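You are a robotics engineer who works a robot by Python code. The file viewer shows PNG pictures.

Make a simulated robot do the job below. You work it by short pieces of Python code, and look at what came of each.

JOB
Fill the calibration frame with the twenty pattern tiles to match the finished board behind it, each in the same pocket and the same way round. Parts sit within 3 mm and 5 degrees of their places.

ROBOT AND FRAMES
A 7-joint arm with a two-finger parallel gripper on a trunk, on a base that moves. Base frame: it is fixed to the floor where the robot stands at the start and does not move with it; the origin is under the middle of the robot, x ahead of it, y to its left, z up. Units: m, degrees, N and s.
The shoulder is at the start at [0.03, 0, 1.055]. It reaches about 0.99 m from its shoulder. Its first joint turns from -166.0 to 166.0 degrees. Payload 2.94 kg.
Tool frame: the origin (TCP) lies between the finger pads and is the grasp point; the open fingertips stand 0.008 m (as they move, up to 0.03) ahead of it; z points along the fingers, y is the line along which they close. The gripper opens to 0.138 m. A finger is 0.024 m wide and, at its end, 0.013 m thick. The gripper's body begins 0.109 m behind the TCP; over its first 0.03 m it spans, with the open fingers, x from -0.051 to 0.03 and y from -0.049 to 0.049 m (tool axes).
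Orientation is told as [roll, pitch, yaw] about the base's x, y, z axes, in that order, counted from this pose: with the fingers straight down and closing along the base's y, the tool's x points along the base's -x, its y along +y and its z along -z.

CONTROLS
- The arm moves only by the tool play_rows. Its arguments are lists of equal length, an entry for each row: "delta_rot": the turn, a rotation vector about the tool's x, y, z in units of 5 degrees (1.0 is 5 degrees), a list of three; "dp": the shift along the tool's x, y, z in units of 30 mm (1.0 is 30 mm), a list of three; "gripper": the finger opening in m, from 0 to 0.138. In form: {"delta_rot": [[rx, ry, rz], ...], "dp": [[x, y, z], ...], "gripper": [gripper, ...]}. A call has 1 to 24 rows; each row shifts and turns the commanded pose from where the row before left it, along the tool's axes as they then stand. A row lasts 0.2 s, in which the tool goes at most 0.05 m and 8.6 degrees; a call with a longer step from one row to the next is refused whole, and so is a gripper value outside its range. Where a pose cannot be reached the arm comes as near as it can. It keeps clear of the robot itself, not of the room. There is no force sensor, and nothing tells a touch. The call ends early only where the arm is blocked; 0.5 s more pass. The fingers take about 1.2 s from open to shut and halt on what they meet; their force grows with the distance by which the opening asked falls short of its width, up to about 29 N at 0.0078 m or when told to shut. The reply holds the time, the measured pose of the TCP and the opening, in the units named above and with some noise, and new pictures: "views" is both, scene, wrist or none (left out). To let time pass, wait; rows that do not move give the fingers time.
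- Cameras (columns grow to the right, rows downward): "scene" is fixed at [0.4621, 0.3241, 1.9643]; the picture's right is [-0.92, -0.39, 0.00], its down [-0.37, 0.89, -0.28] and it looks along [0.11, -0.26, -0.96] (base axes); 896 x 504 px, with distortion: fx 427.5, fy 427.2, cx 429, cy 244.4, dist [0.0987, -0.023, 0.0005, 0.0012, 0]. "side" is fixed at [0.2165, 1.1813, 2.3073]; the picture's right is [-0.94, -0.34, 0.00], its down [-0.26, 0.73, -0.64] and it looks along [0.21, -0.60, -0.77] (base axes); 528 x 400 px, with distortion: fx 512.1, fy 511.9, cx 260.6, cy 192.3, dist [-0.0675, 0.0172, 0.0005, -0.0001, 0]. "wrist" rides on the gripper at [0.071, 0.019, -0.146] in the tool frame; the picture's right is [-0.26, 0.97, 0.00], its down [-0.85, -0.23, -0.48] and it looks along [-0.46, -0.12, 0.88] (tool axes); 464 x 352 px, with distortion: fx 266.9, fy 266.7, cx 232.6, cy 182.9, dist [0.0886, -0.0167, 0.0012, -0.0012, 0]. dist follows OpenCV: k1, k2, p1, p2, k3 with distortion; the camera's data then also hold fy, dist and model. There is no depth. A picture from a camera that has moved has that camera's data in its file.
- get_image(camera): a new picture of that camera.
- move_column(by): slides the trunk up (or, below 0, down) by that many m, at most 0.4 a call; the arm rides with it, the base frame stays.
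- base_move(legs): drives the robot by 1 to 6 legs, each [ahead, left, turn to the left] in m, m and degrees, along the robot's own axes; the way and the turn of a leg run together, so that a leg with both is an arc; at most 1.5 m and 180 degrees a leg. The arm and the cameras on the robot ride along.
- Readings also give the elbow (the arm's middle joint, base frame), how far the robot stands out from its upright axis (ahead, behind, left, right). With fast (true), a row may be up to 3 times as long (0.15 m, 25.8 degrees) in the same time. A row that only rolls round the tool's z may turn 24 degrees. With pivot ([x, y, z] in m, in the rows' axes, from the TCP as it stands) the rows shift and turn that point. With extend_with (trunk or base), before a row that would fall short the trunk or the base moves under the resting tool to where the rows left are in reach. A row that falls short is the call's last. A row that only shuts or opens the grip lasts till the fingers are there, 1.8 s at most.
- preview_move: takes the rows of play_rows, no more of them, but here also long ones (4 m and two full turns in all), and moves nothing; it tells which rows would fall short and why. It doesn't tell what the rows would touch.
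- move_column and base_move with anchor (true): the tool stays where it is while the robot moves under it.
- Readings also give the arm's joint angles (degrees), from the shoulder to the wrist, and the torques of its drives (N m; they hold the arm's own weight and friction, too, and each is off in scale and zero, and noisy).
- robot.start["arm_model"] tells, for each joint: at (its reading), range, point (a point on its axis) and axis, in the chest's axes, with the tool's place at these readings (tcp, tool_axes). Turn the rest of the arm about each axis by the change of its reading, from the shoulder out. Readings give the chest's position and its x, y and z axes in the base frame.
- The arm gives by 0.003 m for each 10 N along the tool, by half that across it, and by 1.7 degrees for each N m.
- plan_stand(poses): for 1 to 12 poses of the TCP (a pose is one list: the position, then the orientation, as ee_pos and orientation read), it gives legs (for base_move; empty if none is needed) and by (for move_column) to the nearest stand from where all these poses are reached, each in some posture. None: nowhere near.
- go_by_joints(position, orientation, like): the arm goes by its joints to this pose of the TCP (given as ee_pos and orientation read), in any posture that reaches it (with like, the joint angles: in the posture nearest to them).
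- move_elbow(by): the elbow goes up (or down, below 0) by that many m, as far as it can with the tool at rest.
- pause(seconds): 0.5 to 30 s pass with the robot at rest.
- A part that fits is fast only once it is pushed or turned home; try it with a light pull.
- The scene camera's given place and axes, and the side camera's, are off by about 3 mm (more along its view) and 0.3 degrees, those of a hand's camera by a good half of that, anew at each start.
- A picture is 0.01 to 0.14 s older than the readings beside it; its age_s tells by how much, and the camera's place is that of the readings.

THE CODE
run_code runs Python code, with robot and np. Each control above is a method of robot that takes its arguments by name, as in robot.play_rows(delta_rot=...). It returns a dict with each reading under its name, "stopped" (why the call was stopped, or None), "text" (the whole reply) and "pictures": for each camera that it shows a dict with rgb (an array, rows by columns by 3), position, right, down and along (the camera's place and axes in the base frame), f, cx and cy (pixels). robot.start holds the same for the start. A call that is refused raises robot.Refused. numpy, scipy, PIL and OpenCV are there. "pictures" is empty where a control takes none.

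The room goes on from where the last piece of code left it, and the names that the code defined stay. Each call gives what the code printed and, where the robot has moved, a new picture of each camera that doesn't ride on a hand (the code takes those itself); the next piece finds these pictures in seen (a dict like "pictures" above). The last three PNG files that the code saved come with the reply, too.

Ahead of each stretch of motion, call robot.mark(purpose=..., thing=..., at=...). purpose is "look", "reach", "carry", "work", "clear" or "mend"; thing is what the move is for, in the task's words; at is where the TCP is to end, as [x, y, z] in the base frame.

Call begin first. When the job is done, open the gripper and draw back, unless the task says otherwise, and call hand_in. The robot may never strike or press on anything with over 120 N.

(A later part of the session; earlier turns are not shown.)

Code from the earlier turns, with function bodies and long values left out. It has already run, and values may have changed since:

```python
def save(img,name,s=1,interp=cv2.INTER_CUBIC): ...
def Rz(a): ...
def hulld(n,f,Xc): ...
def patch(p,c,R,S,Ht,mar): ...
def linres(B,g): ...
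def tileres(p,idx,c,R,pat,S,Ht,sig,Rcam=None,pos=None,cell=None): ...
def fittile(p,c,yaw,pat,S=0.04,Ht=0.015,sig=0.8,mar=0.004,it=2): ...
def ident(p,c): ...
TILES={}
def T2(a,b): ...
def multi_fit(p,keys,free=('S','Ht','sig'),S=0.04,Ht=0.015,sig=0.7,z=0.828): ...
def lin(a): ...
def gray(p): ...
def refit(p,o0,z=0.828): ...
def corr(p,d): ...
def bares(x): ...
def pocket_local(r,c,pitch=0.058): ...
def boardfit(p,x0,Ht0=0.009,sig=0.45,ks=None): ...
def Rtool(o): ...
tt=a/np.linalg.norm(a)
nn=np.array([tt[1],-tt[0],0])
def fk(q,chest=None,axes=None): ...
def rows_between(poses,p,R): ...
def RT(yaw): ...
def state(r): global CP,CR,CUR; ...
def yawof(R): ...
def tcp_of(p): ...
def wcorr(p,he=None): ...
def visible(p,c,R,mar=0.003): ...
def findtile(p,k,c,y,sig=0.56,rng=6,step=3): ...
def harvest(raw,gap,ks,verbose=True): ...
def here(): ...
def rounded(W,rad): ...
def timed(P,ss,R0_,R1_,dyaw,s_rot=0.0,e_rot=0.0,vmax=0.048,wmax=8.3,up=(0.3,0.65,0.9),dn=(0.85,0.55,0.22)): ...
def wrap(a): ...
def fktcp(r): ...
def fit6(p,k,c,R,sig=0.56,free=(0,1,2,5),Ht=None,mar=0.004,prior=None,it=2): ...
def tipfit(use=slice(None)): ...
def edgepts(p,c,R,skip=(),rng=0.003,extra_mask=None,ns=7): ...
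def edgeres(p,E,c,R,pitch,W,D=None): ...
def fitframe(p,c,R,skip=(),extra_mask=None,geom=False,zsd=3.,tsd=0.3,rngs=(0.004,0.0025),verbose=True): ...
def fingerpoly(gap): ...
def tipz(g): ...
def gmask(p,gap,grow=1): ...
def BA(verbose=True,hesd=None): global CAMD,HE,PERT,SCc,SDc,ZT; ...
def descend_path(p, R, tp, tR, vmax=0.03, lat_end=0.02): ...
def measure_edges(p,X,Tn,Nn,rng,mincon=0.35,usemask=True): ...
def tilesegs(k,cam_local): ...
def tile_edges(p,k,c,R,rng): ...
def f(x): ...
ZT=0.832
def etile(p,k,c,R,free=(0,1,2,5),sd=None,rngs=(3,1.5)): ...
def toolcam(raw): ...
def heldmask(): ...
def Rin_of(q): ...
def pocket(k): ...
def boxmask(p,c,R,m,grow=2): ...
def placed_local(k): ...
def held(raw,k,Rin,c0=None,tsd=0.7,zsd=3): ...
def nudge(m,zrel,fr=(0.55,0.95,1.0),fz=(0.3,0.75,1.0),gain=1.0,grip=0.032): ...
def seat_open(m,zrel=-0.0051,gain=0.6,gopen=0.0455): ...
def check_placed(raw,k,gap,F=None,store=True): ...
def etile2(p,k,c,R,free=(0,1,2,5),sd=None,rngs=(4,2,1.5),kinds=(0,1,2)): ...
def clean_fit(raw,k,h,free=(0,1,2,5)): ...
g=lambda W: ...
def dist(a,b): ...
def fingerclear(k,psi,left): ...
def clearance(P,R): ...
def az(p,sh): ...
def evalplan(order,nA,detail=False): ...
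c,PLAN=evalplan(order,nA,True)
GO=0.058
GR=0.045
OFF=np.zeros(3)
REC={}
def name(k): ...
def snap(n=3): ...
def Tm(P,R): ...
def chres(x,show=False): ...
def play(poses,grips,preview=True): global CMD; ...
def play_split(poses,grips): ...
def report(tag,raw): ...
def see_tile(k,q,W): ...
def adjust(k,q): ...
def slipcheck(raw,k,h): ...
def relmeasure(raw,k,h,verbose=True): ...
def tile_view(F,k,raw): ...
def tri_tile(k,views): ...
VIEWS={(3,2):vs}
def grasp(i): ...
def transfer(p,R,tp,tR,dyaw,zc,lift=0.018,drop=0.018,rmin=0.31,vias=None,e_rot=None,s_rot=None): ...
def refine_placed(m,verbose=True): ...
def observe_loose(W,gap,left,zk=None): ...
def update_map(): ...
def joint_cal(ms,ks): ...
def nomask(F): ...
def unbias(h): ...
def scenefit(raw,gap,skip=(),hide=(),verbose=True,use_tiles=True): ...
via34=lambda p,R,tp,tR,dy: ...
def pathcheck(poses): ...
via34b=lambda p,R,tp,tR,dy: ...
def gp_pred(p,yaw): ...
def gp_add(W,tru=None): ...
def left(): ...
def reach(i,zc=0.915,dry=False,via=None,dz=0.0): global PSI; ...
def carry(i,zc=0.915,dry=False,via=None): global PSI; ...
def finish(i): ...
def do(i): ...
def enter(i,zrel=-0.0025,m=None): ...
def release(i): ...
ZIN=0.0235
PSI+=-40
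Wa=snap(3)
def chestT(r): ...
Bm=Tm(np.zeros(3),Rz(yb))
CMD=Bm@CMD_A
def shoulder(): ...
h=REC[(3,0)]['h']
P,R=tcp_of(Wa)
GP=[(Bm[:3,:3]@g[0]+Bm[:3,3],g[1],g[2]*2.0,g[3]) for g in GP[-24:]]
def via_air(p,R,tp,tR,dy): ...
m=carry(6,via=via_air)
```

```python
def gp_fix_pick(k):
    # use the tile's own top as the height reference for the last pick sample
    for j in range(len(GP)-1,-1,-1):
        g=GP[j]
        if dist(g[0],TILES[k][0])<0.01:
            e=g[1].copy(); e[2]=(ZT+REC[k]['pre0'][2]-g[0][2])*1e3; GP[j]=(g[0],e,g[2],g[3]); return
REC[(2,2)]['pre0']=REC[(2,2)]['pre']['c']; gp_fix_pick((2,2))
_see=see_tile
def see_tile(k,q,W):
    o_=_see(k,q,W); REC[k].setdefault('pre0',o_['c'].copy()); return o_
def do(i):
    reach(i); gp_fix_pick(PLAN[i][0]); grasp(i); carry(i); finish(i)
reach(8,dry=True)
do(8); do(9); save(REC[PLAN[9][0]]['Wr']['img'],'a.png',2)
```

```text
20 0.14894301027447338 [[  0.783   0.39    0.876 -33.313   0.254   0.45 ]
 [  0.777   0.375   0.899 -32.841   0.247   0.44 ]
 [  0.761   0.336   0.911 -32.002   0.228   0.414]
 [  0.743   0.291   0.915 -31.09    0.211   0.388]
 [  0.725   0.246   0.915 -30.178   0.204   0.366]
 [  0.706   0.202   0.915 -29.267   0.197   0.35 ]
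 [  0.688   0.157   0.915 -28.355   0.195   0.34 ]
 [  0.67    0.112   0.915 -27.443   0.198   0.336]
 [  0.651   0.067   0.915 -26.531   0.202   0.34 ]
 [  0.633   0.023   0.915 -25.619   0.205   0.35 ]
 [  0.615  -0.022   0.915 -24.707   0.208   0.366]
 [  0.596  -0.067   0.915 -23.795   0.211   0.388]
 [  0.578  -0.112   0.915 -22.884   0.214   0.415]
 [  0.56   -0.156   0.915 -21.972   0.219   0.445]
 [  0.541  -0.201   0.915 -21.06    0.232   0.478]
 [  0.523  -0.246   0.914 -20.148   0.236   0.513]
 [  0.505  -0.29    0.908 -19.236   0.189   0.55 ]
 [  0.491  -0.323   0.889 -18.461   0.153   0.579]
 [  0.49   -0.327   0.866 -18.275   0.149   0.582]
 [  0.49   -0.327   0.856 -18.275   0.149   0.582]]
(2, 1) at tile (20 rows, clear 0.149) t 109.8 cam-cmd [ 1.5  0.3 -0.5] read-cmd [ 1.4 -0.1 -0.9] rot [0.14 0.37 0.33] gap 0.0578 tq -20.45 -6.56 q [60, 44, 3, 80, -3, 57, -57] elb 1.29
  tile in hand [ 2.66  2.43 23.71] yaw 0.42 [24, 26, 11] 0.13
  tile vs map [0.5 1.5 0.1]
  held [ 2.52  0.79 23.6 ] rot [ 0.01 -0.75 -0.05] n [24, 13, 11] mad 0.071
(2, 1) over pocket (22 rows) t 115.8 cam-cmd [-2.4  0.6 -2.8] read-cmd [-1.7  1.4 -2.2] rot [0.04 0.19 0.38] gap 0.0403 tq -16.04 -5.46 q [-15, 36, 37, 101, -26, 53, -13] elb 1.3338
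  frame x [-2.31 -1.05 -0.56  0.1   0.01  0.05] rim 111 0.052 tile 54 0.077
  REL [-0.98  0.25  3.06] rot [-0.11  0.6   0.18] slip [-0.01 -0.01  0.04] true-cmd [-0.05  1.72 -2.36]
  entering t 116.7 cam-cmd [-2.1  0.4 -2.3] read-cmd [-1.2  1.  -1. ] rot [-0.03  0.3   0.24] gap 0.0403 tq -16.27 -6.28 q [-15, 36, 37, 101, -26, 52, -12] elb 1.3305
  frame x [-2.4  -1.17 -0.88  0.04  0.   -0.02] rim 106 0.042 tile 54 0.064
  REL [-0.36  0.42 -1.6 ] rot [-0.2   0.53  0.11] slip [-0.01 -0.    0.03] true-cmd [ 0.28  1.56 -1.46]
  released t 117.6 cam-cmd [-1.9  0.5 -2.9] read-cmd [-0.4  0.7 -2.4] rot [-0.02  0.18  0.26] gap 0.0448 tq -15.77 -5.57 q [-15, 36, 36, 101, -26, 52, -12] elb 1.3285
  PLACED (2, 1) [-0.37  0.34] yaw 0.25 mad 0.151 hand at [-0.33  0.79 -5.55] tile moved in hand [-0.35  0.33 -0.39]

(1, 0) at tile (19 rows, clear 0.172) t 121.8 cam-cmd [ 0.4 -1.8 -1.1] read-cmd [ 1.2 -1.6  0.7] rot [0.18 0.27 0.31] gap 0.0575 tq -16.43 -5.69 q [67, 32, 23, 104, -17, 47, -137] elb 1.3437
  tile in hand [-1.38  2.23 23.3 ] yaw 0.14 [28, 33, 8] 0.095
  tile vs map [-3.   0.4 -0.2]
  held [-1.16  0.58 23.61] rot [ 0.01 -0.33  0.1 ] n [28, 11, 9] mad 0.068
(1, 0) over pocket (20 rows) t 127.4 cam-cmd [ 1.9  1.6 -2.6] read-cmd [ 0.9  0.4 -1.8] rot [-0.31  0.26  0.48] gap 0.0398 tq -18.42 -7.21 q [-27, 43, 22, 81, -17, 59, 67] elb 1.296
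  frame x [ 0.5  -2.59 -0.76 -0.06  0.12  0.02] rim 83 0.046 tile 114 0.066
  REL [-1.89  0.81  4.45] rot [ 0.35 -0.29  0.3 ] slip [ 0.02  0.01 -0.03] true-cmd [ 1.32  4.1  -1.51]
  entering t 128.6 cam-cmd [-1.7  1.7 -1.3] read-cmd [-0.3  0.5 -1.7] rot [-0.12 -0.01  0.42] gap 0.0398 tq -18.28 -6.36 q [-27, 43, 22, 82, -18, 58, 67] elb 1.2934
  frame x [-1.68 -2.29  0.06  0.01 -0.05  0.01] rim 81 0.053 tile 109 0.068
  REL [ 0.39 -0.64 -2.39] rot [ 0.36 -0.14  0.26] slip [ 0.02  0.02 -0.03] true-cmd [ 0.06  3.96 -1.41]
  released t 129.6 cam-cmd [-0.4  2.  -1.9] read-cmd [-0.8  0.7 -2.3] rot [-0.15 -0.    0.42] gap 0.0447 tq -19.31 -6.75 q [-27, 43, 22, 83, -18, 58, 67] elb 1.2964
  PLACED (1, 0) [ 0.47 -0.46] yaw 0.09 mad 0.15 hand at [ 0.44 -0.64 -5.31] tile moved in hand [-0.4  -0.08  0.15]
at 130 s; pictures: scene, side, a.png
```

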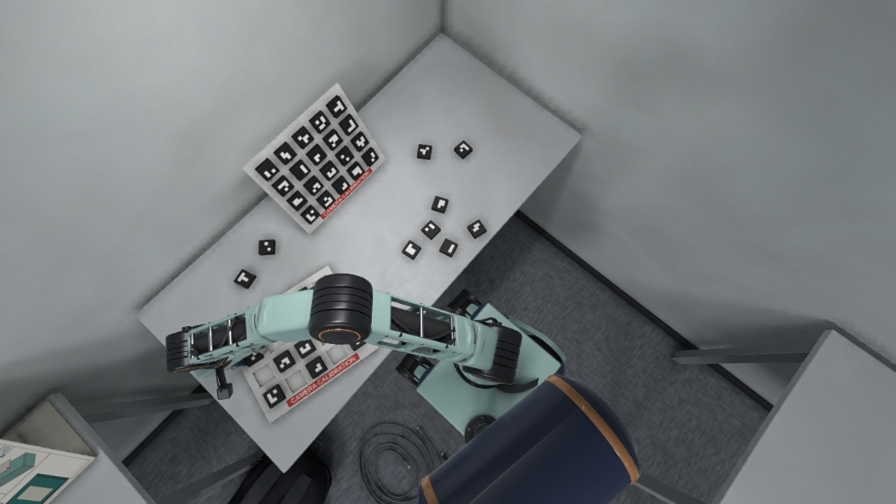

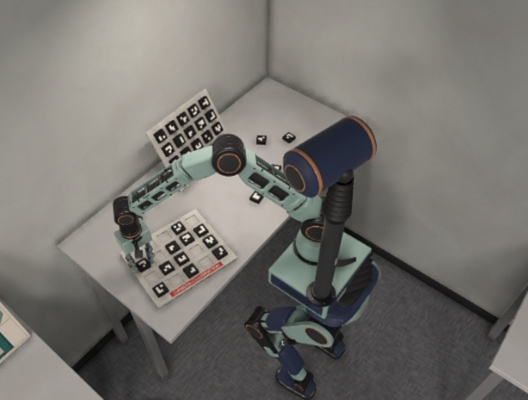

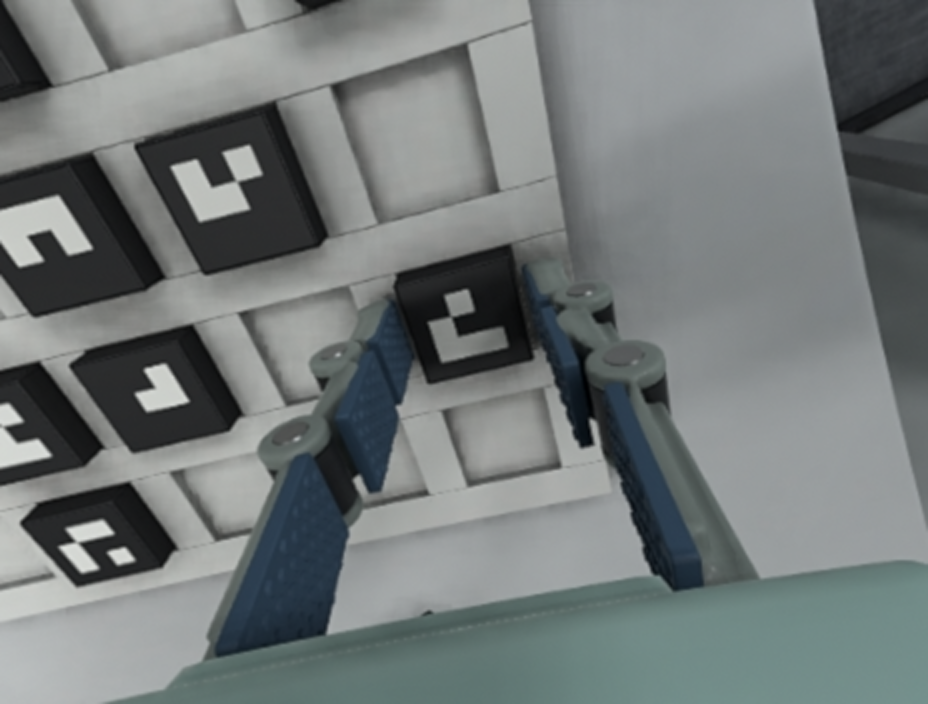

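```python
def transfer(p,R,tp,tR,dyaw,zc,lift=0.018,drop=0.018,rmin=0.31,vias=None,e_rot=None,s_rot=None):
    a=np.r_[p[:2],zc]; b=np.r_[tp[:2],zc]; sh=shoulder(); W=[p,a]; D=np.linalg.norm(b-a)
    rad=[(max(zc-p[2]-lift,0.005),0.12)]
    if vias is None:
        vias=[]
        t=np.clip((sh-a)[:2]@(b-a)[:2]/D**2,0,1); m=a+t*(b-a); dm=np.linalg.norm((m-sh)[:2])
        if dm<rmin and 0.05<t<0.95:
            m2=m.copy(); m2[:2]=sh[:2]+(m-sh)[:2]/dm*(rmin+0.35*(rmin-dm)+0.01); vias=[m2]
        elif (a@tt-0.06)*(b@tt-0.06)<0:
            f=(0.06-a@tt)/(b@tt-a@tt)
            if (a+f*(b-a))@nn>0.745: vias=[nn*0.725+tt*0.09]
    for v in vias: W.append(np.r_[v[:2],zc]); rad.append((0.14,0.14))
    W+= [b,tp]; rad.append((0.12,max(zc-tp[2]-drop,0.005)))
    P,ss=rounded(W,rad)
    return timed(P,ss,R,tR,dyaw,s_rot=s_rot or lift+0.004,e_rot=e_rot or drop+0.004,vmax=0.0485,wmax=8.45,up=(0.36,0.62,0.92),dn=(0.85,0.5,0.2))
def reach(i,zc=0.92,dry=False,via=None,dz=0.0):
    global PSI
    k,q,a,b=PLAN[i]; c,y=TILES[k]; p,R=CMD[:3,3].copy(),CMD[:3,:3].copy(); tR=RT(y-q*np.pi/2+np.radians(-0.25))
    tp=np.r_[c[:2],ZT+ZIN+dz]; tp=tp-gp_pred(tp,yawof(tR))+OFF
    dy=np.radians(a-PSI); dy+=wrap(yawof(tR)-yawof(R)-dy)
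    poses=transfer(p,R,tp,tR,dy,zc,lift=0.024,drop=0.02) if via is None else via(p,R,tp,tR,dy)
    grips=[GR if j<3 else GO for j in range(len(poses))]
    m=pathcheck(poses)
    if dry: print(len(poses),m,np.array([np.r_[P,np.degrees(yawof(Q)),clearance(P,Q),dist(P,shoulder())] for P,Q in poses]).round(3)); return
    robot.mark(purpose='reach',thing=name(k),at=[float(v) for v in tp])
    play_split(poses,grips); PSI=a
    W=snap(); report(f'{k} at tile ({len(poses)} rows, clear {m:.3f})',W); gp_add(W); o_=see_tile(k,q,W)
    P,Rr=tcp_of(W); X=P+Rr@o_['c']; print('  tile vs map',((X-c)*1e3).round(1))
    if o_['mad']>0.18: raise RuntimeError('check the grasp')
    observe_loose(W,GO,left(),X[2]-0.0007); update_map()
    if abs(o_['c'][0])>0.005 or abs(o_['c'][1])>0.0055 or not 0.0214<o_['c'][2]<0.0251: adjust(k,q)
YOFF=np.radians(-0.3)
reach(10,dry=True); do(10); save(REC[PLAN[10][0]]['Wr']['img'],'a.png',2)
```

```text
17 0.1748678521167118 [[  0.891   0.457   0.881 -33.033   0.265   0.573]
 [  0.885   0.448   0.905 -32.271   0.268   0.564]
 [  0.863   0.414   0.916 -30.368   0.254   0.531]
 [  0.838   0.376   0.92  -28.299   0.224   0.496]
 [  0.813   0.337   0.92  -26.231   0.2     0.463]
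 [  0.788   0.299   0.92  -24.162   0.182   0.432]
 [  0.763   0.261   0.92  -22.094   0.175   0.403]
 [  0.738   0.222   0.92  -20.025   0.179   0.378]
 [  0.713   0.184   0.92  -17.957   0.188   0.357]
 [  0.688   0.146   0.92  -15.888   0.197   0.341]
 [  0.662   0.108   0.92  -13.82    0.207   0.33 ]
 [  0.634   0.072   0.92  -11.751   0.22    0.322]
 [  0.603   0.038   0.92   -9.683   0.237   0.316]
 [  0.564   0.015   0.917  -7.614   0.263   0.304]
 [  0.543   0.005   0.888  -5.856   0.274   0.298]
 [  0.542   0.005   0.866  -5.493   0.273   0.298]
 [  0.542   0.005   0.856  -5.493   0.273   0.298]]
(1, 1) at tile (17 rows, clear 0.175) t 133.4 cam-cmd [ 0.6 -0.7 -1.2] read-cmd [ 0.  -0.   1.3] rot [-0.03  0.05  0.41] gap 0.058 tq -8.37 -4.39 q [35, 8, 1, 140, 0, 32, -47] elb 1.4093
  tile in hand [ 0.32  1.54 24.8 ] yaw 0.17 [16, 33, 11] 0.099
  tile vs map [ 0.5 -0.2 -1.6]
  held [ 0.54  0.78 24.38] rot [-0.   -0.57 -0.07] n [16, 13, 11] mad 0.073
(1, 1) over pocket (15 rows) t 138.0 cam-cmd [-0.7 -0.3 -1.9] read-cmd [-0.  -0.5 -0.5] rot [-0.04  0.1   0.2 ] gap 0.0399 tq -17.55 -5.96 q [-15, 38, 31, 93, -23, 55, -21] elb 1.3201
  frame x [-2.43 -0.8  -0.42  0.05  0.12 -0.02] rim 72 0.048 tile 119 0.078
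  REL [-0.31  2.14  4.65] rot [ 0.06  0.5  -0.09] slip [-0.01 -0.01  0.02] true-cmd [ 1.66  0.53 -1.41]
  entering t 138.8 cam-cmd [-0.  -0.5 -1. ] read-cmd [-0.9  0.2 -0.6] rot [0.02 0.09 0.17] gap 0.0399 tq -17.49 -5.77 q [-15, 38, 31, 94, -23, 54, -21] elb 1.3186
  frame x [-1.67 -1.2  -0.18  0.09  0.08 -0.03] rim 72 0.047 tile 117 0.07
  REL [-0.28  0.13 -1.89] rot [ 0.02  0.51 -0.1 ] slip [-0.01 -0.01  0.04] true-cmd [ 1.58  0.77 -0.81]
  released t 139.7 cam-cmd [ 0.1 -0.4 -0.7] read-cmd [-0.4  0.3 -0.2] rot [-0.09  0.05  0.3 ] gap 0.0447 tq -17.49 -5.88 q [-15, 39, 31, 94, -23, 54, -21] elb 1.318
  PLACED (1, 1) [-0.19  0.01] yaw -0.06 mad 0.1 hand at [-0.35  0.09 -5.07] tile moved in hand [-0.    0.01  0.03]
at 140 s; pictures: scene, side, a.png
```

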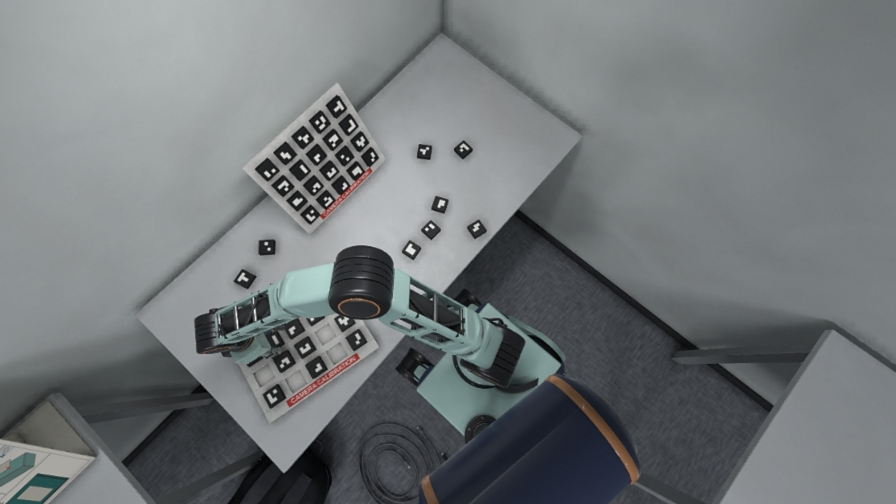

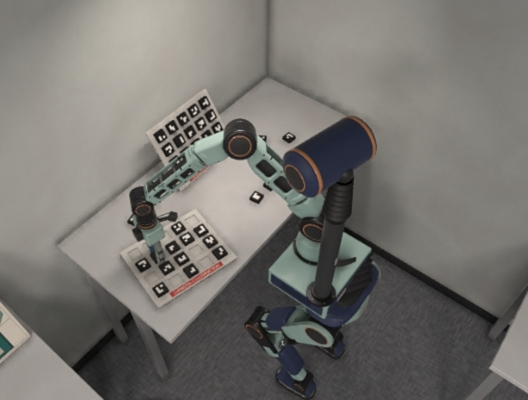

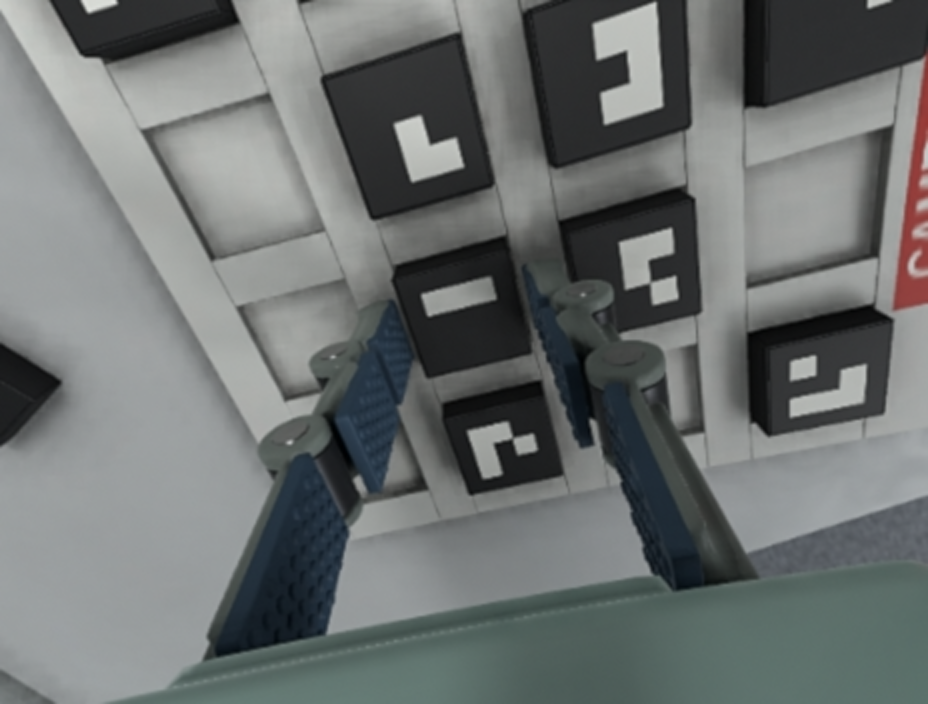

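```python
def precheck(i):
    k,q,a,b=PLAN[i]; c=TILES[k][0]; ps=[(CMD[:3,3]+[0,0,0.05],CMD[:3,:3])]
    ps+=[(np.r_[(ps[0][0][:2]+c[:2])/2,0.92],RT(np.radians((PSI+a)/2))),(np.r_[c[:2],0.92],RT(np.radians(a))),(np.r_[c[:2],0.855],RT(np.radians(a))),(np.r_[c[:2],0.92],RT(np.radians(a)))]
    for f in (0.33,0.66,1): ps.append((np.r_[(c+(pocket(k)-c)*f)[:2],0.915],RT(np.radians(a+(b-a)*f))))
    ps.append((np.r_[pocket(k)[:2],0.862],RT(np.radians(b)))); ps.append((np.r_[pocket(k)[:2],0.862],RT(np.radians(b+6*np.sign(b-a)))))
    dr,dp=rows_between(ps,CMD[:3,3],CMD[:3,:3]); print(k,robot.preview_move(delta_rot=dr,dp=dp,gripper=[0.05]*len(dr))['text'])
precheck(11); reach(11,dry=True)
```

```text
(2, 3) every row is in reach
10 0.04494973483141809 [[ 0.86   0.411  0.881 56.65   0.249  0.528]
 [ 0.866  0.402  0.905 54.976  0.242  0.531]
 [ 0.888  0.369  0.916 50.593  0.21   0.543]
 [ 0.912  0.332  0.92  45.828  0.173  0.56 ]
 [ 0.937  0.295  0.92  41.063  0.136  0.579]
 [ 0.961  0.258  0.918 36.298  0.101  0.602]
 [ 0.986  0.222  0.91  31.533  0.071  0.626]
 [ 1.002  0.197  0.887 27.483  0.047  0.643]
 [ 1.003  0.196  0.865 26.715  0.045  0.644]
 [ 1.003  0.196  0.857 26.715  0.045  0.644]]
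at 140 s; pictures: scene, side
```

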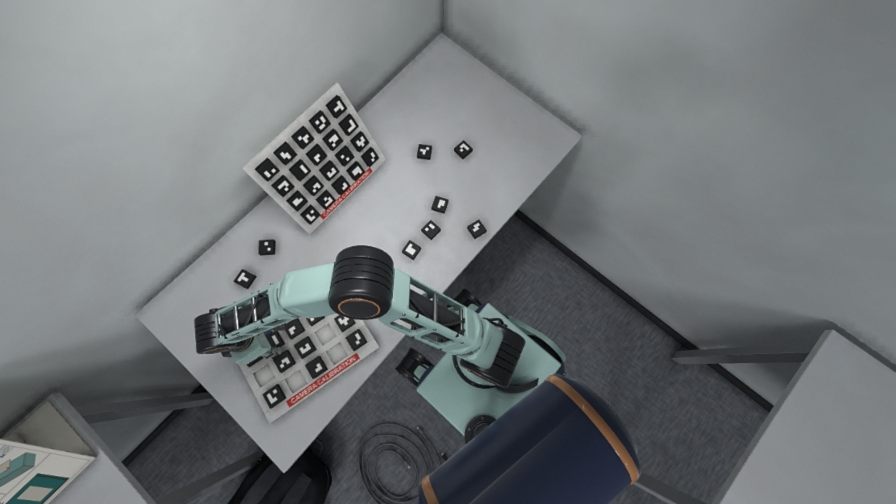

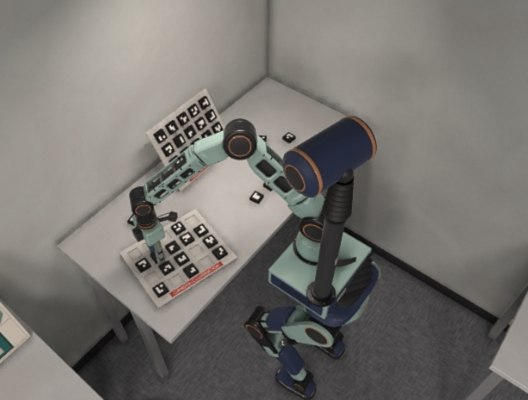

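```python
do(11); save(REC[PLAN[11][0]]['Wr']['img'],'a.png',2); precheck(12)
```

```text
(2, 3) at tile (10 rows, clear 0.045) t 142.1 cam-cmd [ 0.   1.2 -2.6] read-cmd [ 2.6  0.7 -2.1] rot [0.2  0.17 0.52] gap 0.0578 tq -22.57 -7.04 q [-4, 56, 21, 59, -18, 68, -22] elb 1.2275
  tile in hand [ 2.74  1.67 21.79] yaw -0.09 [16, 33, 11] 0.084
  tile vs map [-3.2  0.3  0.2]
  held [ 2.95  0.46 21.65] rot [0.04 0.43 0.06] n [16, 13, 11] mad 0.068
(2, 3) over pocket (22 rows) t 148.0 cam-cmd [ 1.   0.4 -3.2] read-cmd [-0.4  0.3 -2.4] rot [-0.21  0.18  0.78] gap 0.04 tq -13.07 -5.83 q [-36, 18, -4, 121, 2, 41, 136] elb 1.3849
  frame x [-1.06 -1.86 -0.88 -0.06  0.03  0.07] rim 62 0.048 tile 136 0.074
  REL [0.34 0.46 3.36] rot [-0.08  0.23  0.41] slip [-0.01 -0.01  0.04] true-cmd [ 2.02  2.32 -2.35]
  entering t 149.1 cam-cmd [ 1.6 -0.3 -2. ] read-cmd [-0.8 -1.8 -2.7] rot [-0.07  0.18  0.48] gap 0.04 tq -12.42 -5.12 q [-36, 19, -4, 122, 2, 40, 136] elb 1.3866
  frame x [-0.1  -2.49  0.2   0.05  0.05 -0.05] rim 61 0.042 tile 136 0.08
  REL [ 0.46  0.09 -2.39] rot [-0.09  0.26 -0.07] slip [-0.01  0.    0.04] true-cmd [ 1.73  2.13 -2.24]
  released t 150.0 cam-cmd [ 1.2  0.7 -1.4] read-cmd [-0.6 -1.  -2.1] rot [-0.25  0.18  0.51] gap 0.0448 tq -13.14 -5.27 q [-36, 19, -4, 122, 2, 40, 136] elb 1.3866
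  PLACED (2, 3) [-0.13 -0.47] yaw -0.13 mad 0.133 hand at [ 0.12 -0.7  -3.27] tile moved in hand [ 0.85  0.43 -0.06]

(0, 0) every row is in reach
at 150 s; pictures: scene, side, a.png
```

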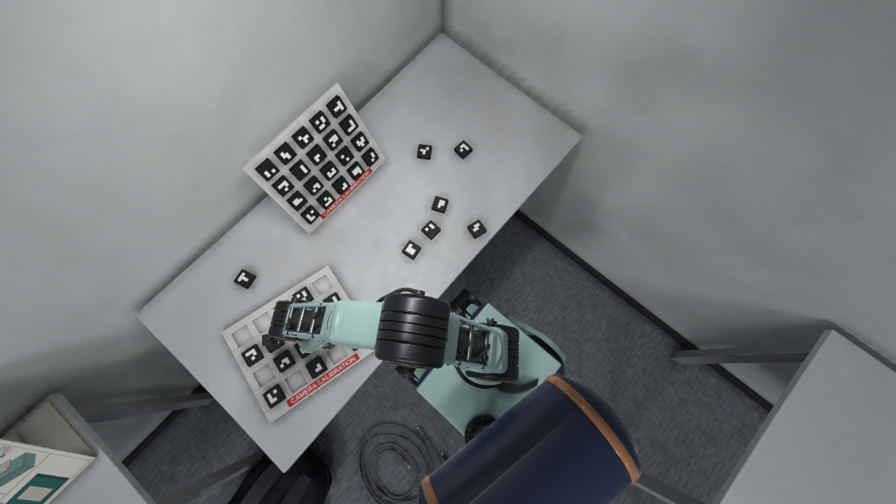

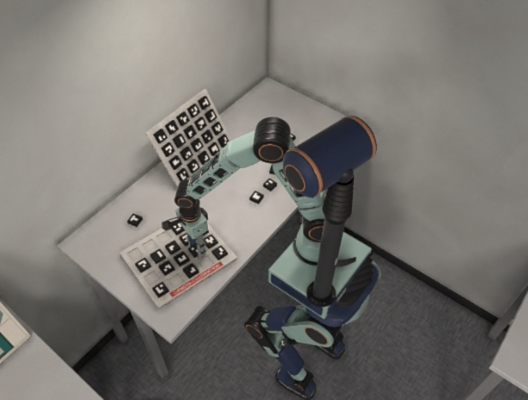

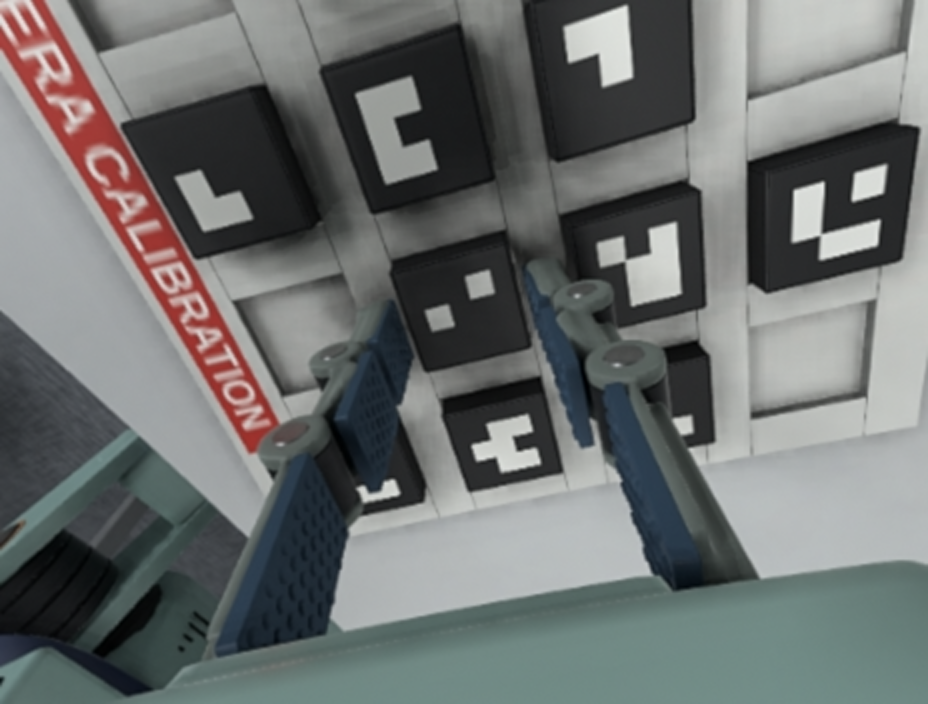

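```python
rem=[p_[0] for p_ in PLAN[12:]]
for j,(k,q,a,b) in enumerate(PLAN[12:]): print(k,round(fingerclear(k,np.radians(a),rem[j:]),3),end=' ')
print()
assert fingerclear((0,0),np.radians(PLAN[12][2]),rem)>0.01
reach(12); gp_fix_pick(PLAN[12][0]); grasp(12); carry(12,dry=True)
```

```text
(0, 0) 0.034 (3, 1) 0.056 (0, 2) 0.122 (0, 4) 0.381 (0, 1) 0.077 (3, 3) 0.121 (2, 0) 1 
(0, 0) at tile (13 rows, clear 0.178) t 153.1 cam-cmd [ 2.2 -1.  -1.9] read-cmd [ 0.4 -1.5 -1.8] rot [-0.19 -0.07  0.27] gap 0.0579 tq -11.49 -4.76 q [6, 18, -25, 128, 12, 36, 52] elb 1.3907
  tile in hand [ 1.37 -0.84 21.87] yaw -0.42 [20, 22, 16] 0.096
  tile vs map [-0.1 -0.9  0.4]
  held [ 1.42  0.74 22.01] rot [-0.01 -0.26 -0.14] n [20, 13, 11] mad 0.071
24 0.12636894747408162 [[   0.606   -0.025    0.873 -111.102    0.183    0.361]
 [   0.61    -0.02     0.891 -106.932    0.187    0.36 ]
 [   0.623   -0.002    0.904  -99.445    0.184    0.357]
 [   0.639    0.02     0.911  -91.307    0.177    0.355]
 [   0.656    0.043    0.914  -83.168    0.169    0.356]
 [   0.673    0.065    0.915  -75.03     0.162    0.358]
 [   0.69     0.088    0.915  -66.892    0.155    0.363]
 [   0.707    0.111    0.915  -58.753    0.15     0.37 ]
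 [   0.724    0.134    0.915  -50.615    0.144    0.379]
 [   0.741    0.156    0.915  -42.477    0.14     0.389]
 [   0.757    0.179    0.915  -34.338    0.142    0.402]
 [   0.774    0.202    0.915  -26.2      0.142    0.416]
 [   0.791    0.224    0.915  -18.061    0.131    0.431]
 [   0.808    0.247    0.915   -9.923    0.126    0.448]
 [   0.825    0.27     0.915   -1.785    0.131    0.466]
 [   0.842    0.293    0.915    6.354    0.144    0.484]
 [   0.859    0.315    0.915   14.492    0.162    0.504]
 [   0.876    0.338    0.915   22.63     0.177    0.524]
 [   0.892    0.361    0.914   30.769    0.196    0.546]
 [   0.909    0.383    0.912   38.907    0.22     0.567]
 [   0.926    0.406    0.908   47.045    0.211    0.589]
 [   0.939    0.423    0.898   53.963    0.203    0.607]
 [   0.943    0.428    0.882   56.579    0.201    0.612]
 [   0.943    0.428    0.873   56.579    0.201    0.612]]
at 154 s; pictures: scene, side
```

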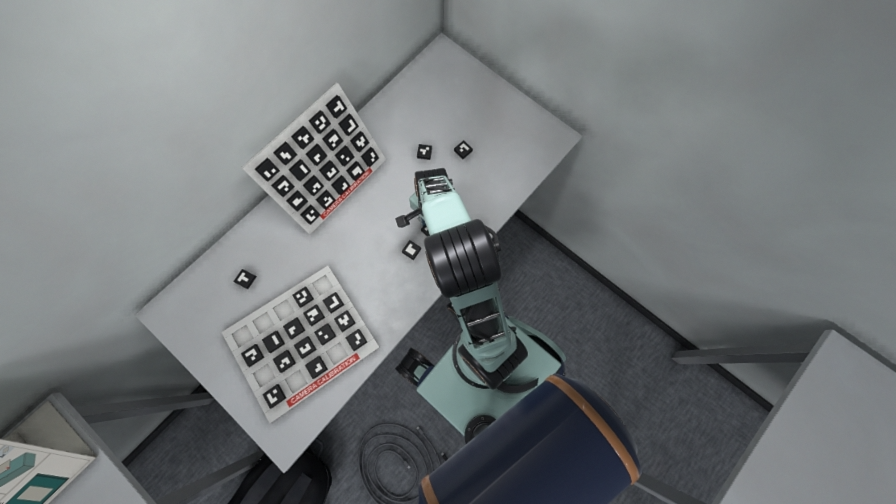

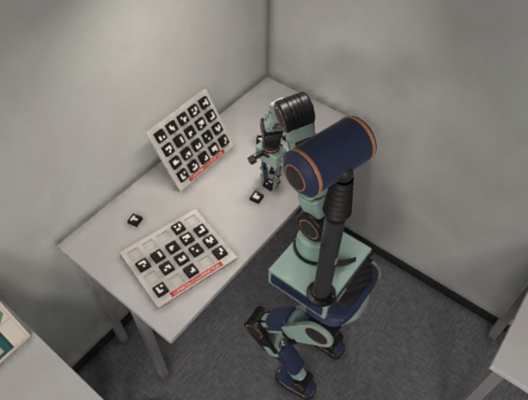

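```python
carry(12); finish(12); do(13); save(REC[PLAN[13][0]]['Wr']['img'],'a.png',2)
```

```text
(0, 0) over pocket (24 rows) t 159.5 cam-cmd [-0.4 -0.4 -1.2] read-cmd [-0.4  0.1 -1.3] rot [ 0.02 -0.04  0.6 ] gap 0.04 tq -20.37 -6.97 q [-26, 48, 18, 71, -14, 63, -31] elb 1.272
  frame x [-2.78 -2.14  0.25 -0.09  0.1   0.  ] rim 56 0.038 tile 39 0.085
  REL [-1.51  1.29  5.39] rot [0.05 0.43 0.29] slip [ 0.02 -0.   -0.  ] true-cmd [ 2.26  1.64 -1.08]
  entering t 160.6 cam-cmd [-0.7  0.5 -2.1] read-cmd [-1.3  0.4 -2.1] rot [ 0.16 -0.12  0.54] gap 0.04 tq -20.28 -6.16 q [-26, 48, 17, 72, -15, 62, -30] elb 1.2716
  frame x [-1.96 -1.01  0.36  0.1  -0.05 -0.01] rim 56 0.045 tile 42 0.112
  REL [ 0.27 -0.46 -4.08] rot [0.01 0.35 0.24] slip [ 0.01  0.   -0.02] true-cmd [ 1.3   1.61 -2.67]
  released t 161.4 cam-cmd [-1.7  1.3 -3.6] read-cmd [-1.6  0.3 -1.9] rot [-0.09  0.34  0.54] gap 0.0447 tq -20.64 -6.29 q [-26, 49, 17, 71, -15, 62, -30] elb 1.269
  PLACED (0, 0) [ 0.5  -0.54] yaw 0.12 mad 0.147 hand at [ 0.51 -0.53 -3.78] tile moved in hand [ 0.45 -0.02  0.3 ]

(3, 1) at tile (21 rows, clear 0.073) t 166.1 cam-cmd [ 2.5 -3.5 -0.1] read-cmd [ 3.9 -2.7  0.1] rot [-0.12  0.07  0.6 ] gap 0.0582 tq -20.49 -6.5 q [51, 45, 8, 78, -7, 58, -125] elb 1.2877
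  tile in hand [-0.97  4.1  24.33] yaw -0.25 [28, 33, 8] 0.102
  tile vs map [-2.2 -0.4  0.2]
  held [-0.67  0.66 23.78] rot [-0.03  0.01  0.1 ] n [28, 12, 7] mad 0.105
(3, 1) over pocket (20 rows) t 171.7 cam-cmd [-2.3 -1.4 -2.9] read-cmd [-3.3 -1.5 -2.5] rot [-0.11  0.1   0.46] gap 0.0401 tq -14.34 -6.34 q [-34, 27, 18, 109, -11, 46, 72] elb 1.3617
  frame x [ 1.12 -3.53 -0.36 -0.12  0.06 -0.05] rim 26 0.075 tile 122 0.069
  REL [ 2.21 -2.66  3.79] rot [-0.05  0.02  0.21] slip [-0.01 -0.01  0.  ] true-cmd [-3.59  1.95 -2.4 ]
  entering t 172.8 cam-cmd [-2.4  0.8 -1.1] read-cmd [-2.5 -0.6 -0.8] rot [-0.15  0.06  0.51] gap 0.0401 tq -14.77 -6.87 q [-34, 28, 18, 108, -12, 46, 72] elb 1.3625
  frame x [ 0.68 -1.95  0.71 -0.1  -0.1  -0.  ] rim 27 0.053 tile 108 0.093
  REL [-0.48 -0.34 -1.7 ] rot [-0.12 -0.09  0.21] slip [-0.   -0.01  0.03] true-cmd [-3.04  2.67 -1.59]
  released t 173.8 cam-cmd [-1.9  1.9 -3.1] read-cmd [-1.8  0.8 -2.5] rot [-0.04  0.25  0.44] gap 0.0446 tq -15.44 -5.16 q [-34, 28, 18, 108, -12, 46, 72] elb 1.3567
  PLACED (3, 1) [-0.2   0.24] yaw 0.18 mad 0.098 hand at [-1.34  0.36 -5.86] tile moved in hand [-0.33 -1.28 -0.06]
at 174 s; pictures: scene, side, a.png
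```

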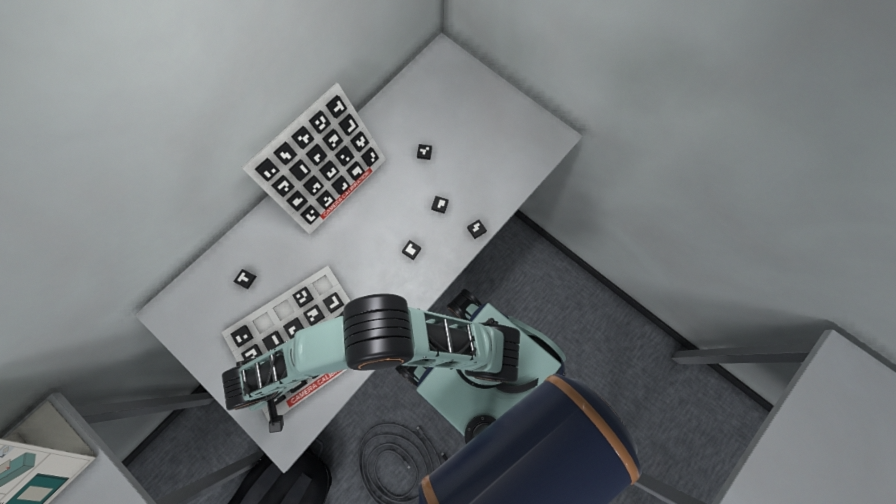

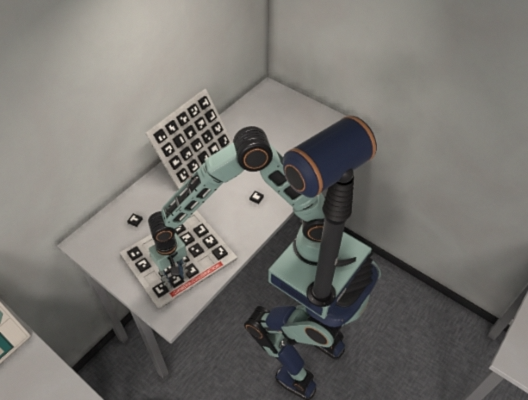

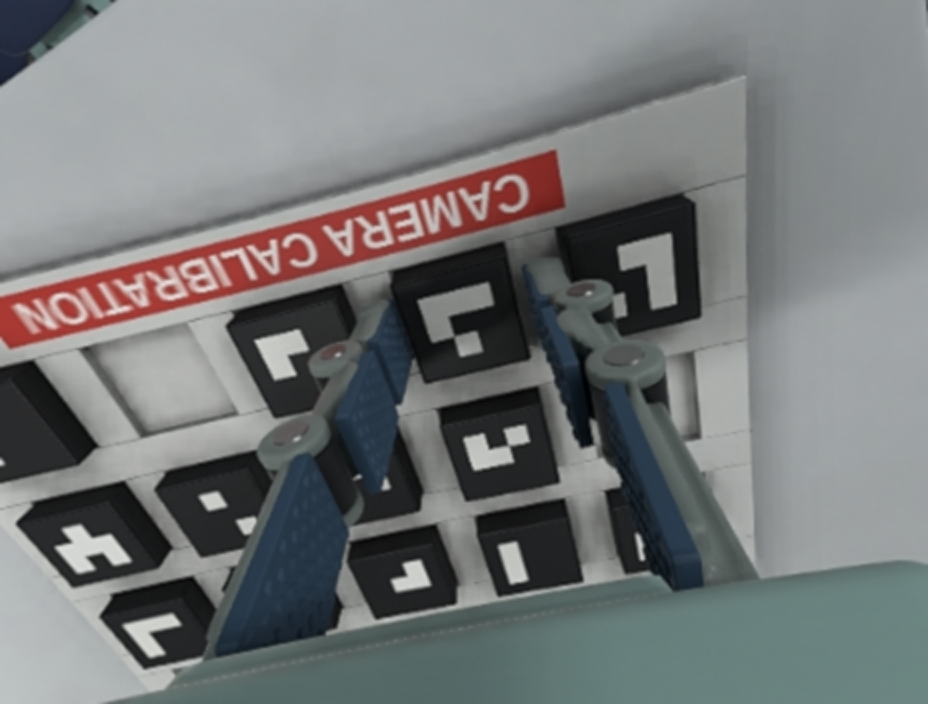

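```python
GP=[g for g in GP if g[2]==1.0]
def gp_pred(p,yaw,G=None):
    G=GP if G is None else G
    X=np.array([g[0] for g in G]+[p]); Y=[g[3] for g in G]+[yaw]; n=len(G); p0_=X.mean(0)
    S=lambda v:np.array([[0,-v[2],v[1]],[v[2],0,-v[0]],[-v[1],v[0],0]])
    J=np.vstack([np.c_[np.eye(3)*2,S(x-p0_)*[4,4,9],Rz(y)[:,:2]*1.0] for x,y in zip(X,Y)]); K=J@J.T
    D=np.linalg.norm(X[:,None]-X[None],axis=2); K+=np.kron(0.7**2*np.exp(-D**2/2/0.15**2),np.eye(3))
    A=K[:3*n,:3*n]+np.kron(np.diag([(0.8*(1+0.06*(n-j)))**2 for j,g in enumerate(G)]),np.eye(3))
    return K[3*n:,:3*n]@np.linalg.solve(A,np.concatenate([g[1] for g in G]))/1e3
for j,g in enumerate(GP): print(g[0][:2].round(2),round(np.degrees(g[3])),g[1].round(1),(g[1]-gp_pred(g[0],g[3],GP[:j])*1e3).round(1) if j else '')
for k,v in VIEWS.items():
    if len(v)>1: X,g=tri_tile(k,v); print(k,len(v),(X*1e3).round(2),round(g,1),end=' | ')
reach(14,dry=True)
```

```text
[0.73 0.07] 53 [-0.5  1.1 -1.1] 
[0.8  0.52] -33 [-0.1  3.9 -0.8] [-0.4  3.2 -0.2]
[0.79 0.52] -33 [-0.6  3.6 -0.9] [-0.4  0.3 -0.1]
[0.75 0.04] -4 [ 0.1  1.  -1.2] [ 0.4 -1.5 -0.2]
[0.78 0.39] -33 [-1.5  3.9  0.5] [-1.3  1.   1.4]
[0.78 0.39] -33 [-1.1  3.1  0.2] [-0.3 -0.3  0.4]
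[ 0.49 -0.33] -18 [ 1.5  0.1 -0.6] [ 1.  -1.9  0.4]
[0.81 0.44] 57 [-0.1  1.7 -2.4] [ 1.3 -0.6 -2.1]
[0.81 0.44] 57 [ 0.3  1.6 -1.5] [ 0.8 -0.4 -0.6]
[ 0.54 -0.2 ] 83 [ 0.8 -1.7 -0.9] [-1.2 -1.6 -0.2]
[0.89 0.46] -33 [ 1.3  4.1 -1.5] [ 1.9  0.9 -0.4]
[0.89 0.46] -33 [ 0.1  4.  -1.4] [-0.1  0.5 -0.2]
[0.54 0.01] -5 [ 0.3 -0.4  0.4] [ 0.1 -1.5  1.2]
[0.86 0.41] 57 [ 1.7  0.5 -1.4] [ 1.9 -1.3 -0.3]
[0.86 0.41] 57 [ 1.6  0.8 -0.8] [ 1.2 -0.6  0.4]
[1.  0.2] 27 [ 1.3  0.9 -2.8] [ 1.1 -0.4 -1.6]
[0.74 0.34] -123 [ 2.   2.3 -2.4] [ 0.2 -0.8 -1.7]
[0.74 0.34] -124 [ 1.7  2.1 -2.2] [-0.2 -0.5 -1. ]
[ 0.61 -0.02] -111 [ 1.3 -1.2 -2.3] [-0.8 -2.7 -1.7]
[0.94 0.43] 57 [ 2.3  1.6 -1.1] [1.8 0.3 0.5]
[0.94 0.43] 57 [ 1.3  1.6 -2.7] [ 0.3  0.2 -1.2]
[ 0.61 -0.29] 65 [ 3.2 -3.1 -0.3] [ 1.6 -2.7  0.9]
[0.76 0.47] -33 [-3.6  1.9 -2.4] [-3.5 -0.4 -1.1]
[0.76 0.47] -33 [-3.   2.7 -1.6] [-1.9  0.4  0.1]
(3, 2) 9 [-0.2   0.25 11.32] 0.7 | (1, 4) 5 [ 0.07  0.31 11.37] 0.9 | (1, 3) 4 [ 0.46  0.39 11.28] 1.2 | (3, 4) 3 [ 0.34  0.3  11.27] 1.8 | (0, 3) 5 [ 0.53 -0.45 11.31] 0.9 | (2, 4) 4 [ 0.11  0.29 11.37] 1.3 | (1, 2) 6 [ 0.33 -0.31 11.29] 1.0 | (3, 0) 3 [-0.12 -0.5  11.24] 1.2 | (2, 2) 4 [ 0.31  0.28 11.25] 1.5 | (2, 1) 4 [-0.35  0.34 11.29] 1.1 | (1, 0) 3 [ 0.51 -0.45 11.26] 1.4 | (1, 1) 2 [-0.16 -0.   11.32] 1.6 | 19 0.058365058327979946 [[  0.765   0.473   0.883 -33.183   0.337   0.467]
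 [  0.764   0.46    0.906 -34.295   0.328   0.459]
 [  0.761   0.417   0.917 -36.879   0.296   0.438]
 [  0.758   0.369   0.92  -39.687   0.261   0.418]
 [  0.754   0.322   0.92  -42.495   0.231   0.402]
 [  0.751   0.274   0.92  -45.304   0.206   0.392]
 [  0.748   0.226   0.92  -48.112   0.17    0.388]
 [  0.744   0.178   0.92  -50.921   0.144   0.389]
 [  0.741   0.13    0.92  -53.729   0.129   0.396]
 [  0.738   0.083   0.92  -56.537   0.117   0.409]
 [  0.734   0.035   0.92  -59.346   0.106   0.427]
 [  0.731  -0.013   0.92  -62.154   0.094   0.449]
 [  0.728  -0.061   0.92  -64.963   0.082   0.475]
 [  0.724  -0.109   0.92  -67.771   0.071   0.504]
 [  0.721  -0.157   0.919 -70.58    0.059   0.536]
 [  0.718  -0.204   0.911 -73.388   0.063   0.57 ]
 [  0.716  -0.237   0.889 -75.775   0.065   0.595]
 [  0.715  -0.24    0.866 -76.335   0.061   0.597]
 [  0.715  -0.24    0.856 -76.335   0.058   0.597]]
at 174 s; pictures: none, as the robot has not moved
```

```python
ZH=0.0062; YOFF=np.radians(-0.45)
do(14); precheck(15); reach(15,dry=True)
```

```text
(0, 2) at tile (19 rows, clear 0.058) t 178.0 cam-cmd [ 4.3  1.5 -1.6] read-cmd [ 2.3  1.4 -0.6] rot [-0.01  0.25  0.6 ] gap 0.0581 tq -20.96 -6.43 q [31, 46, -7, 75, 6, 59, 19] elb 1.2786
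  tile in hand [-1.37 -1.05 23.27] yaw 0.46 [24, 33, 11] 0.104
  tile vs map [ 1.1 -1.3 -0.5]
  held [-1.09  0.76 23.44] rot [ 0.   -0.48  0.11] n [24, 11, 11] mad 0.086
(0, 2) over pocket (20 rows) t 183.5 cam-cmd [-1.3  0.9 -1.6] read-cmd [-0.9  1.1 -2.2] rot [0.23 0.07 0.42] gap 0.0403 tq -17.46 -6.09 q [-8, 36, 28, 95, -20, 54, -32] elb 1.3256
  frame x [-1.39 -0.7   0.6   0.06 -0.06 -0.  ] rim 31 0.077 tile 141 0.076
  REL [-0.27 -1.23  5.6 ] rot [-0.2   0.55 -0.03] slip [ 0.   -0.01 -0.04] true-cmd [ 0.16  1.63 -2.27]
  entering t 184.5 cam-cmd [-2.   0.5 -2.3] read-cmd [-1.2  1.  -2. ] rot [0.25 0.18 0.39] gap 0.0403 tq -17.18 -6.69 q [-8, 37, 28, 95, -20, 53, -32] elb 1.3241
  frame x [-2.82 -0.39 -0.5   0.11 -0.01  0.06] rim 30 0.055 tile 137 0.078
  REL [ 0.16  0.56 -1.94] rot [-0.23  0.49 -0.11] slip [-0.   -0.01 -0.02] true-cmd [ 0.79  0.93 -1.71]
  released t 185.6 cam-cmd [-0.8  0.7 -2.2] read-cmd [-1.   0.1 -1.1] rot [-0.14 -0.    0.45] gap 0.0448 tq -16.96 -6.42 q [-8, 38, 27, 95, -21, 53, -32] elb 1.3186
  PLACED (0, 2) [0.61 0.49] yaw -0.14 mad 0.135 hand at [ 0.48  1.86 -4.79] tile moved in hand [ 0.19  1.37 -0.12]

(0, 4) every row is in reach
8 0.09366170758723746 [[ 0.878  0.328  0.88  56.678  0.165  0.525]
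 [ 0.882  0.327  0.903 58.595  0.169  0.529]
 [ 0.914  0.319  0.918 64.885  0.168  0.559]
 [ 0.953  0.309  0.92  71.721  0.154  0.597]
 [ 0.991  0.3    0.911 78.557  0.114  0.633]
 [ 1.01   0.295  0.885 84.368  0.094  0.652]
 [ 1.011  0.295  0.866 85.055  0.094  0.653]
 [ 1.011  0.295  0.858 85.055  0.094  0.653]]
at 186 s; pictures: scene, side
```

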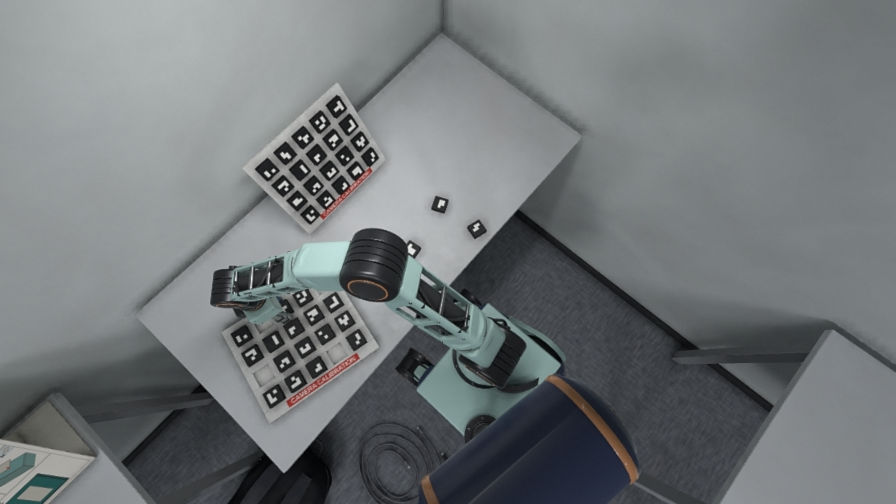

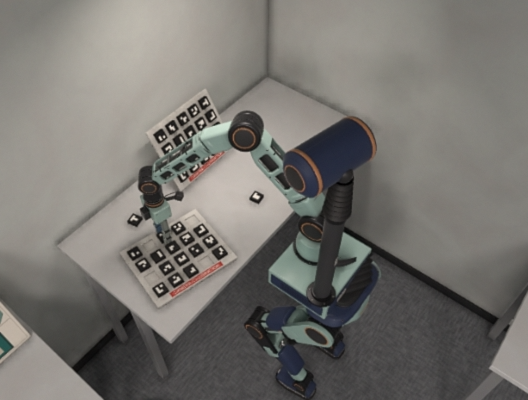

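```python
def via_recentre(prev):
    W=REC[prev]['Wr']; F=REC[prev]['Fr']; Pt,Rt=tcp_of(W); h=REC[prev]['h']
    e=F['c']+F['R']@placed_local(prev)[0]-(Pt+Rt@h['c']); ty=Rt[:,1]; e=ty*(e@ty)*0.8; e[2]=0; print('  recentre',(e*1e3).round(2))
    def via(p,R,tp,tR,dy): return transfer(p+e,R,tp,tR,dy,0.92,lift=0.027,drop=0.02)
    return via
def do(i):
    reach(i,via=via_recentre(PLAN[i-1][0])); gp_fix_pick(PLAN[i][0]); grasp(i); carry(i); finish(i)
do(15); save(REC[PLAN[15][0]]['Wr']['img'],'a.png',2)
```

```text
recentre [-0.91  0.59  0.  ]
(0, 4) at tile (8 rows, clear 0.094) t 187.6 cam-cmd [-0.1  0.1 -0.4] read-cmd [-0.9 -0.2 -1.8] rot [-0.07  0.28  0.52] gap 0.0578 tq -22.55 -6.55 q [-10, 59, 30, 56, -27, 71, -68] elb 1.2187
  tile in hand [-0.48  0.37 23.85] yaw 0.69 [24, 32, 11] 0.11
  tile vs map [-2.1 -0.5  1.2]
  held [-0.77  0.47 24.59] rot [ 0.03 -1.03  0.41] n [24, 12, 11] mad 0.066
(0, 4) over pocket (18 rows) t 192.8 cam-cmd [ 1.1 -1.3 -2.4] read-cmd [ 0.6 -0.6 -3. ] rot [-0.15  0.26  0.47] gap 0.0398 tq -15.11 -5.65 q [-10, 25, 9, 110, -6, 46, 36] elb 1.3669
  frame x [ 0.01 -1.73 -0.27 -0.12 -0.02  0.06] rim 0 0 tile 100 0.069
  REL [1.14 1.55 5.43] rot [ 0.81 -0.2  -0.04] slip [-0.    0.01 -0.  ] true-cmd [ 0.9   0.33 -2.43]
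  entering t 193.8 cam-cmd [ 0.1  0.9 -2.6] read-cmd [ 0.3 -0.3 -2. ] rot [-0.07  0.15  0.6 ] gap 0.0398 tq -14.84 -5.47 q [-10, 26, 9, 110, -6, 45, 36] elb 1.3637
  frame x [-0.78 -0.12 -0.63  0.07 -0.05  0.13] rim 0 0 tile 99 0.051
  REL [-0.07 -0.2  -1.93] rot [ 0.93 -0.25  0.02] slip [-0.    0.01 -0.03] true-cmd [ 0.63  1.06 -1.86]
  released t 194.7 cam-cmd [ 0.7  0.5 -1.7] read-cmd [ 0.4  1.4 -0.9] rot [-0.06  0.12  0.54] gap 0.045 tq -15.13 -5.76 q [-10, 26, 9, 110, -6, 45, 36] elb 1.3631
  PLACED (0, 4) [-0.08 -0.32] yaw -0.06 mad 0.113 hand at [-0.12 -0.44 -4.21] tile moved in hand [0.13 0.08 0.08]
at 195 s; pictures: scene, side, a.png
```

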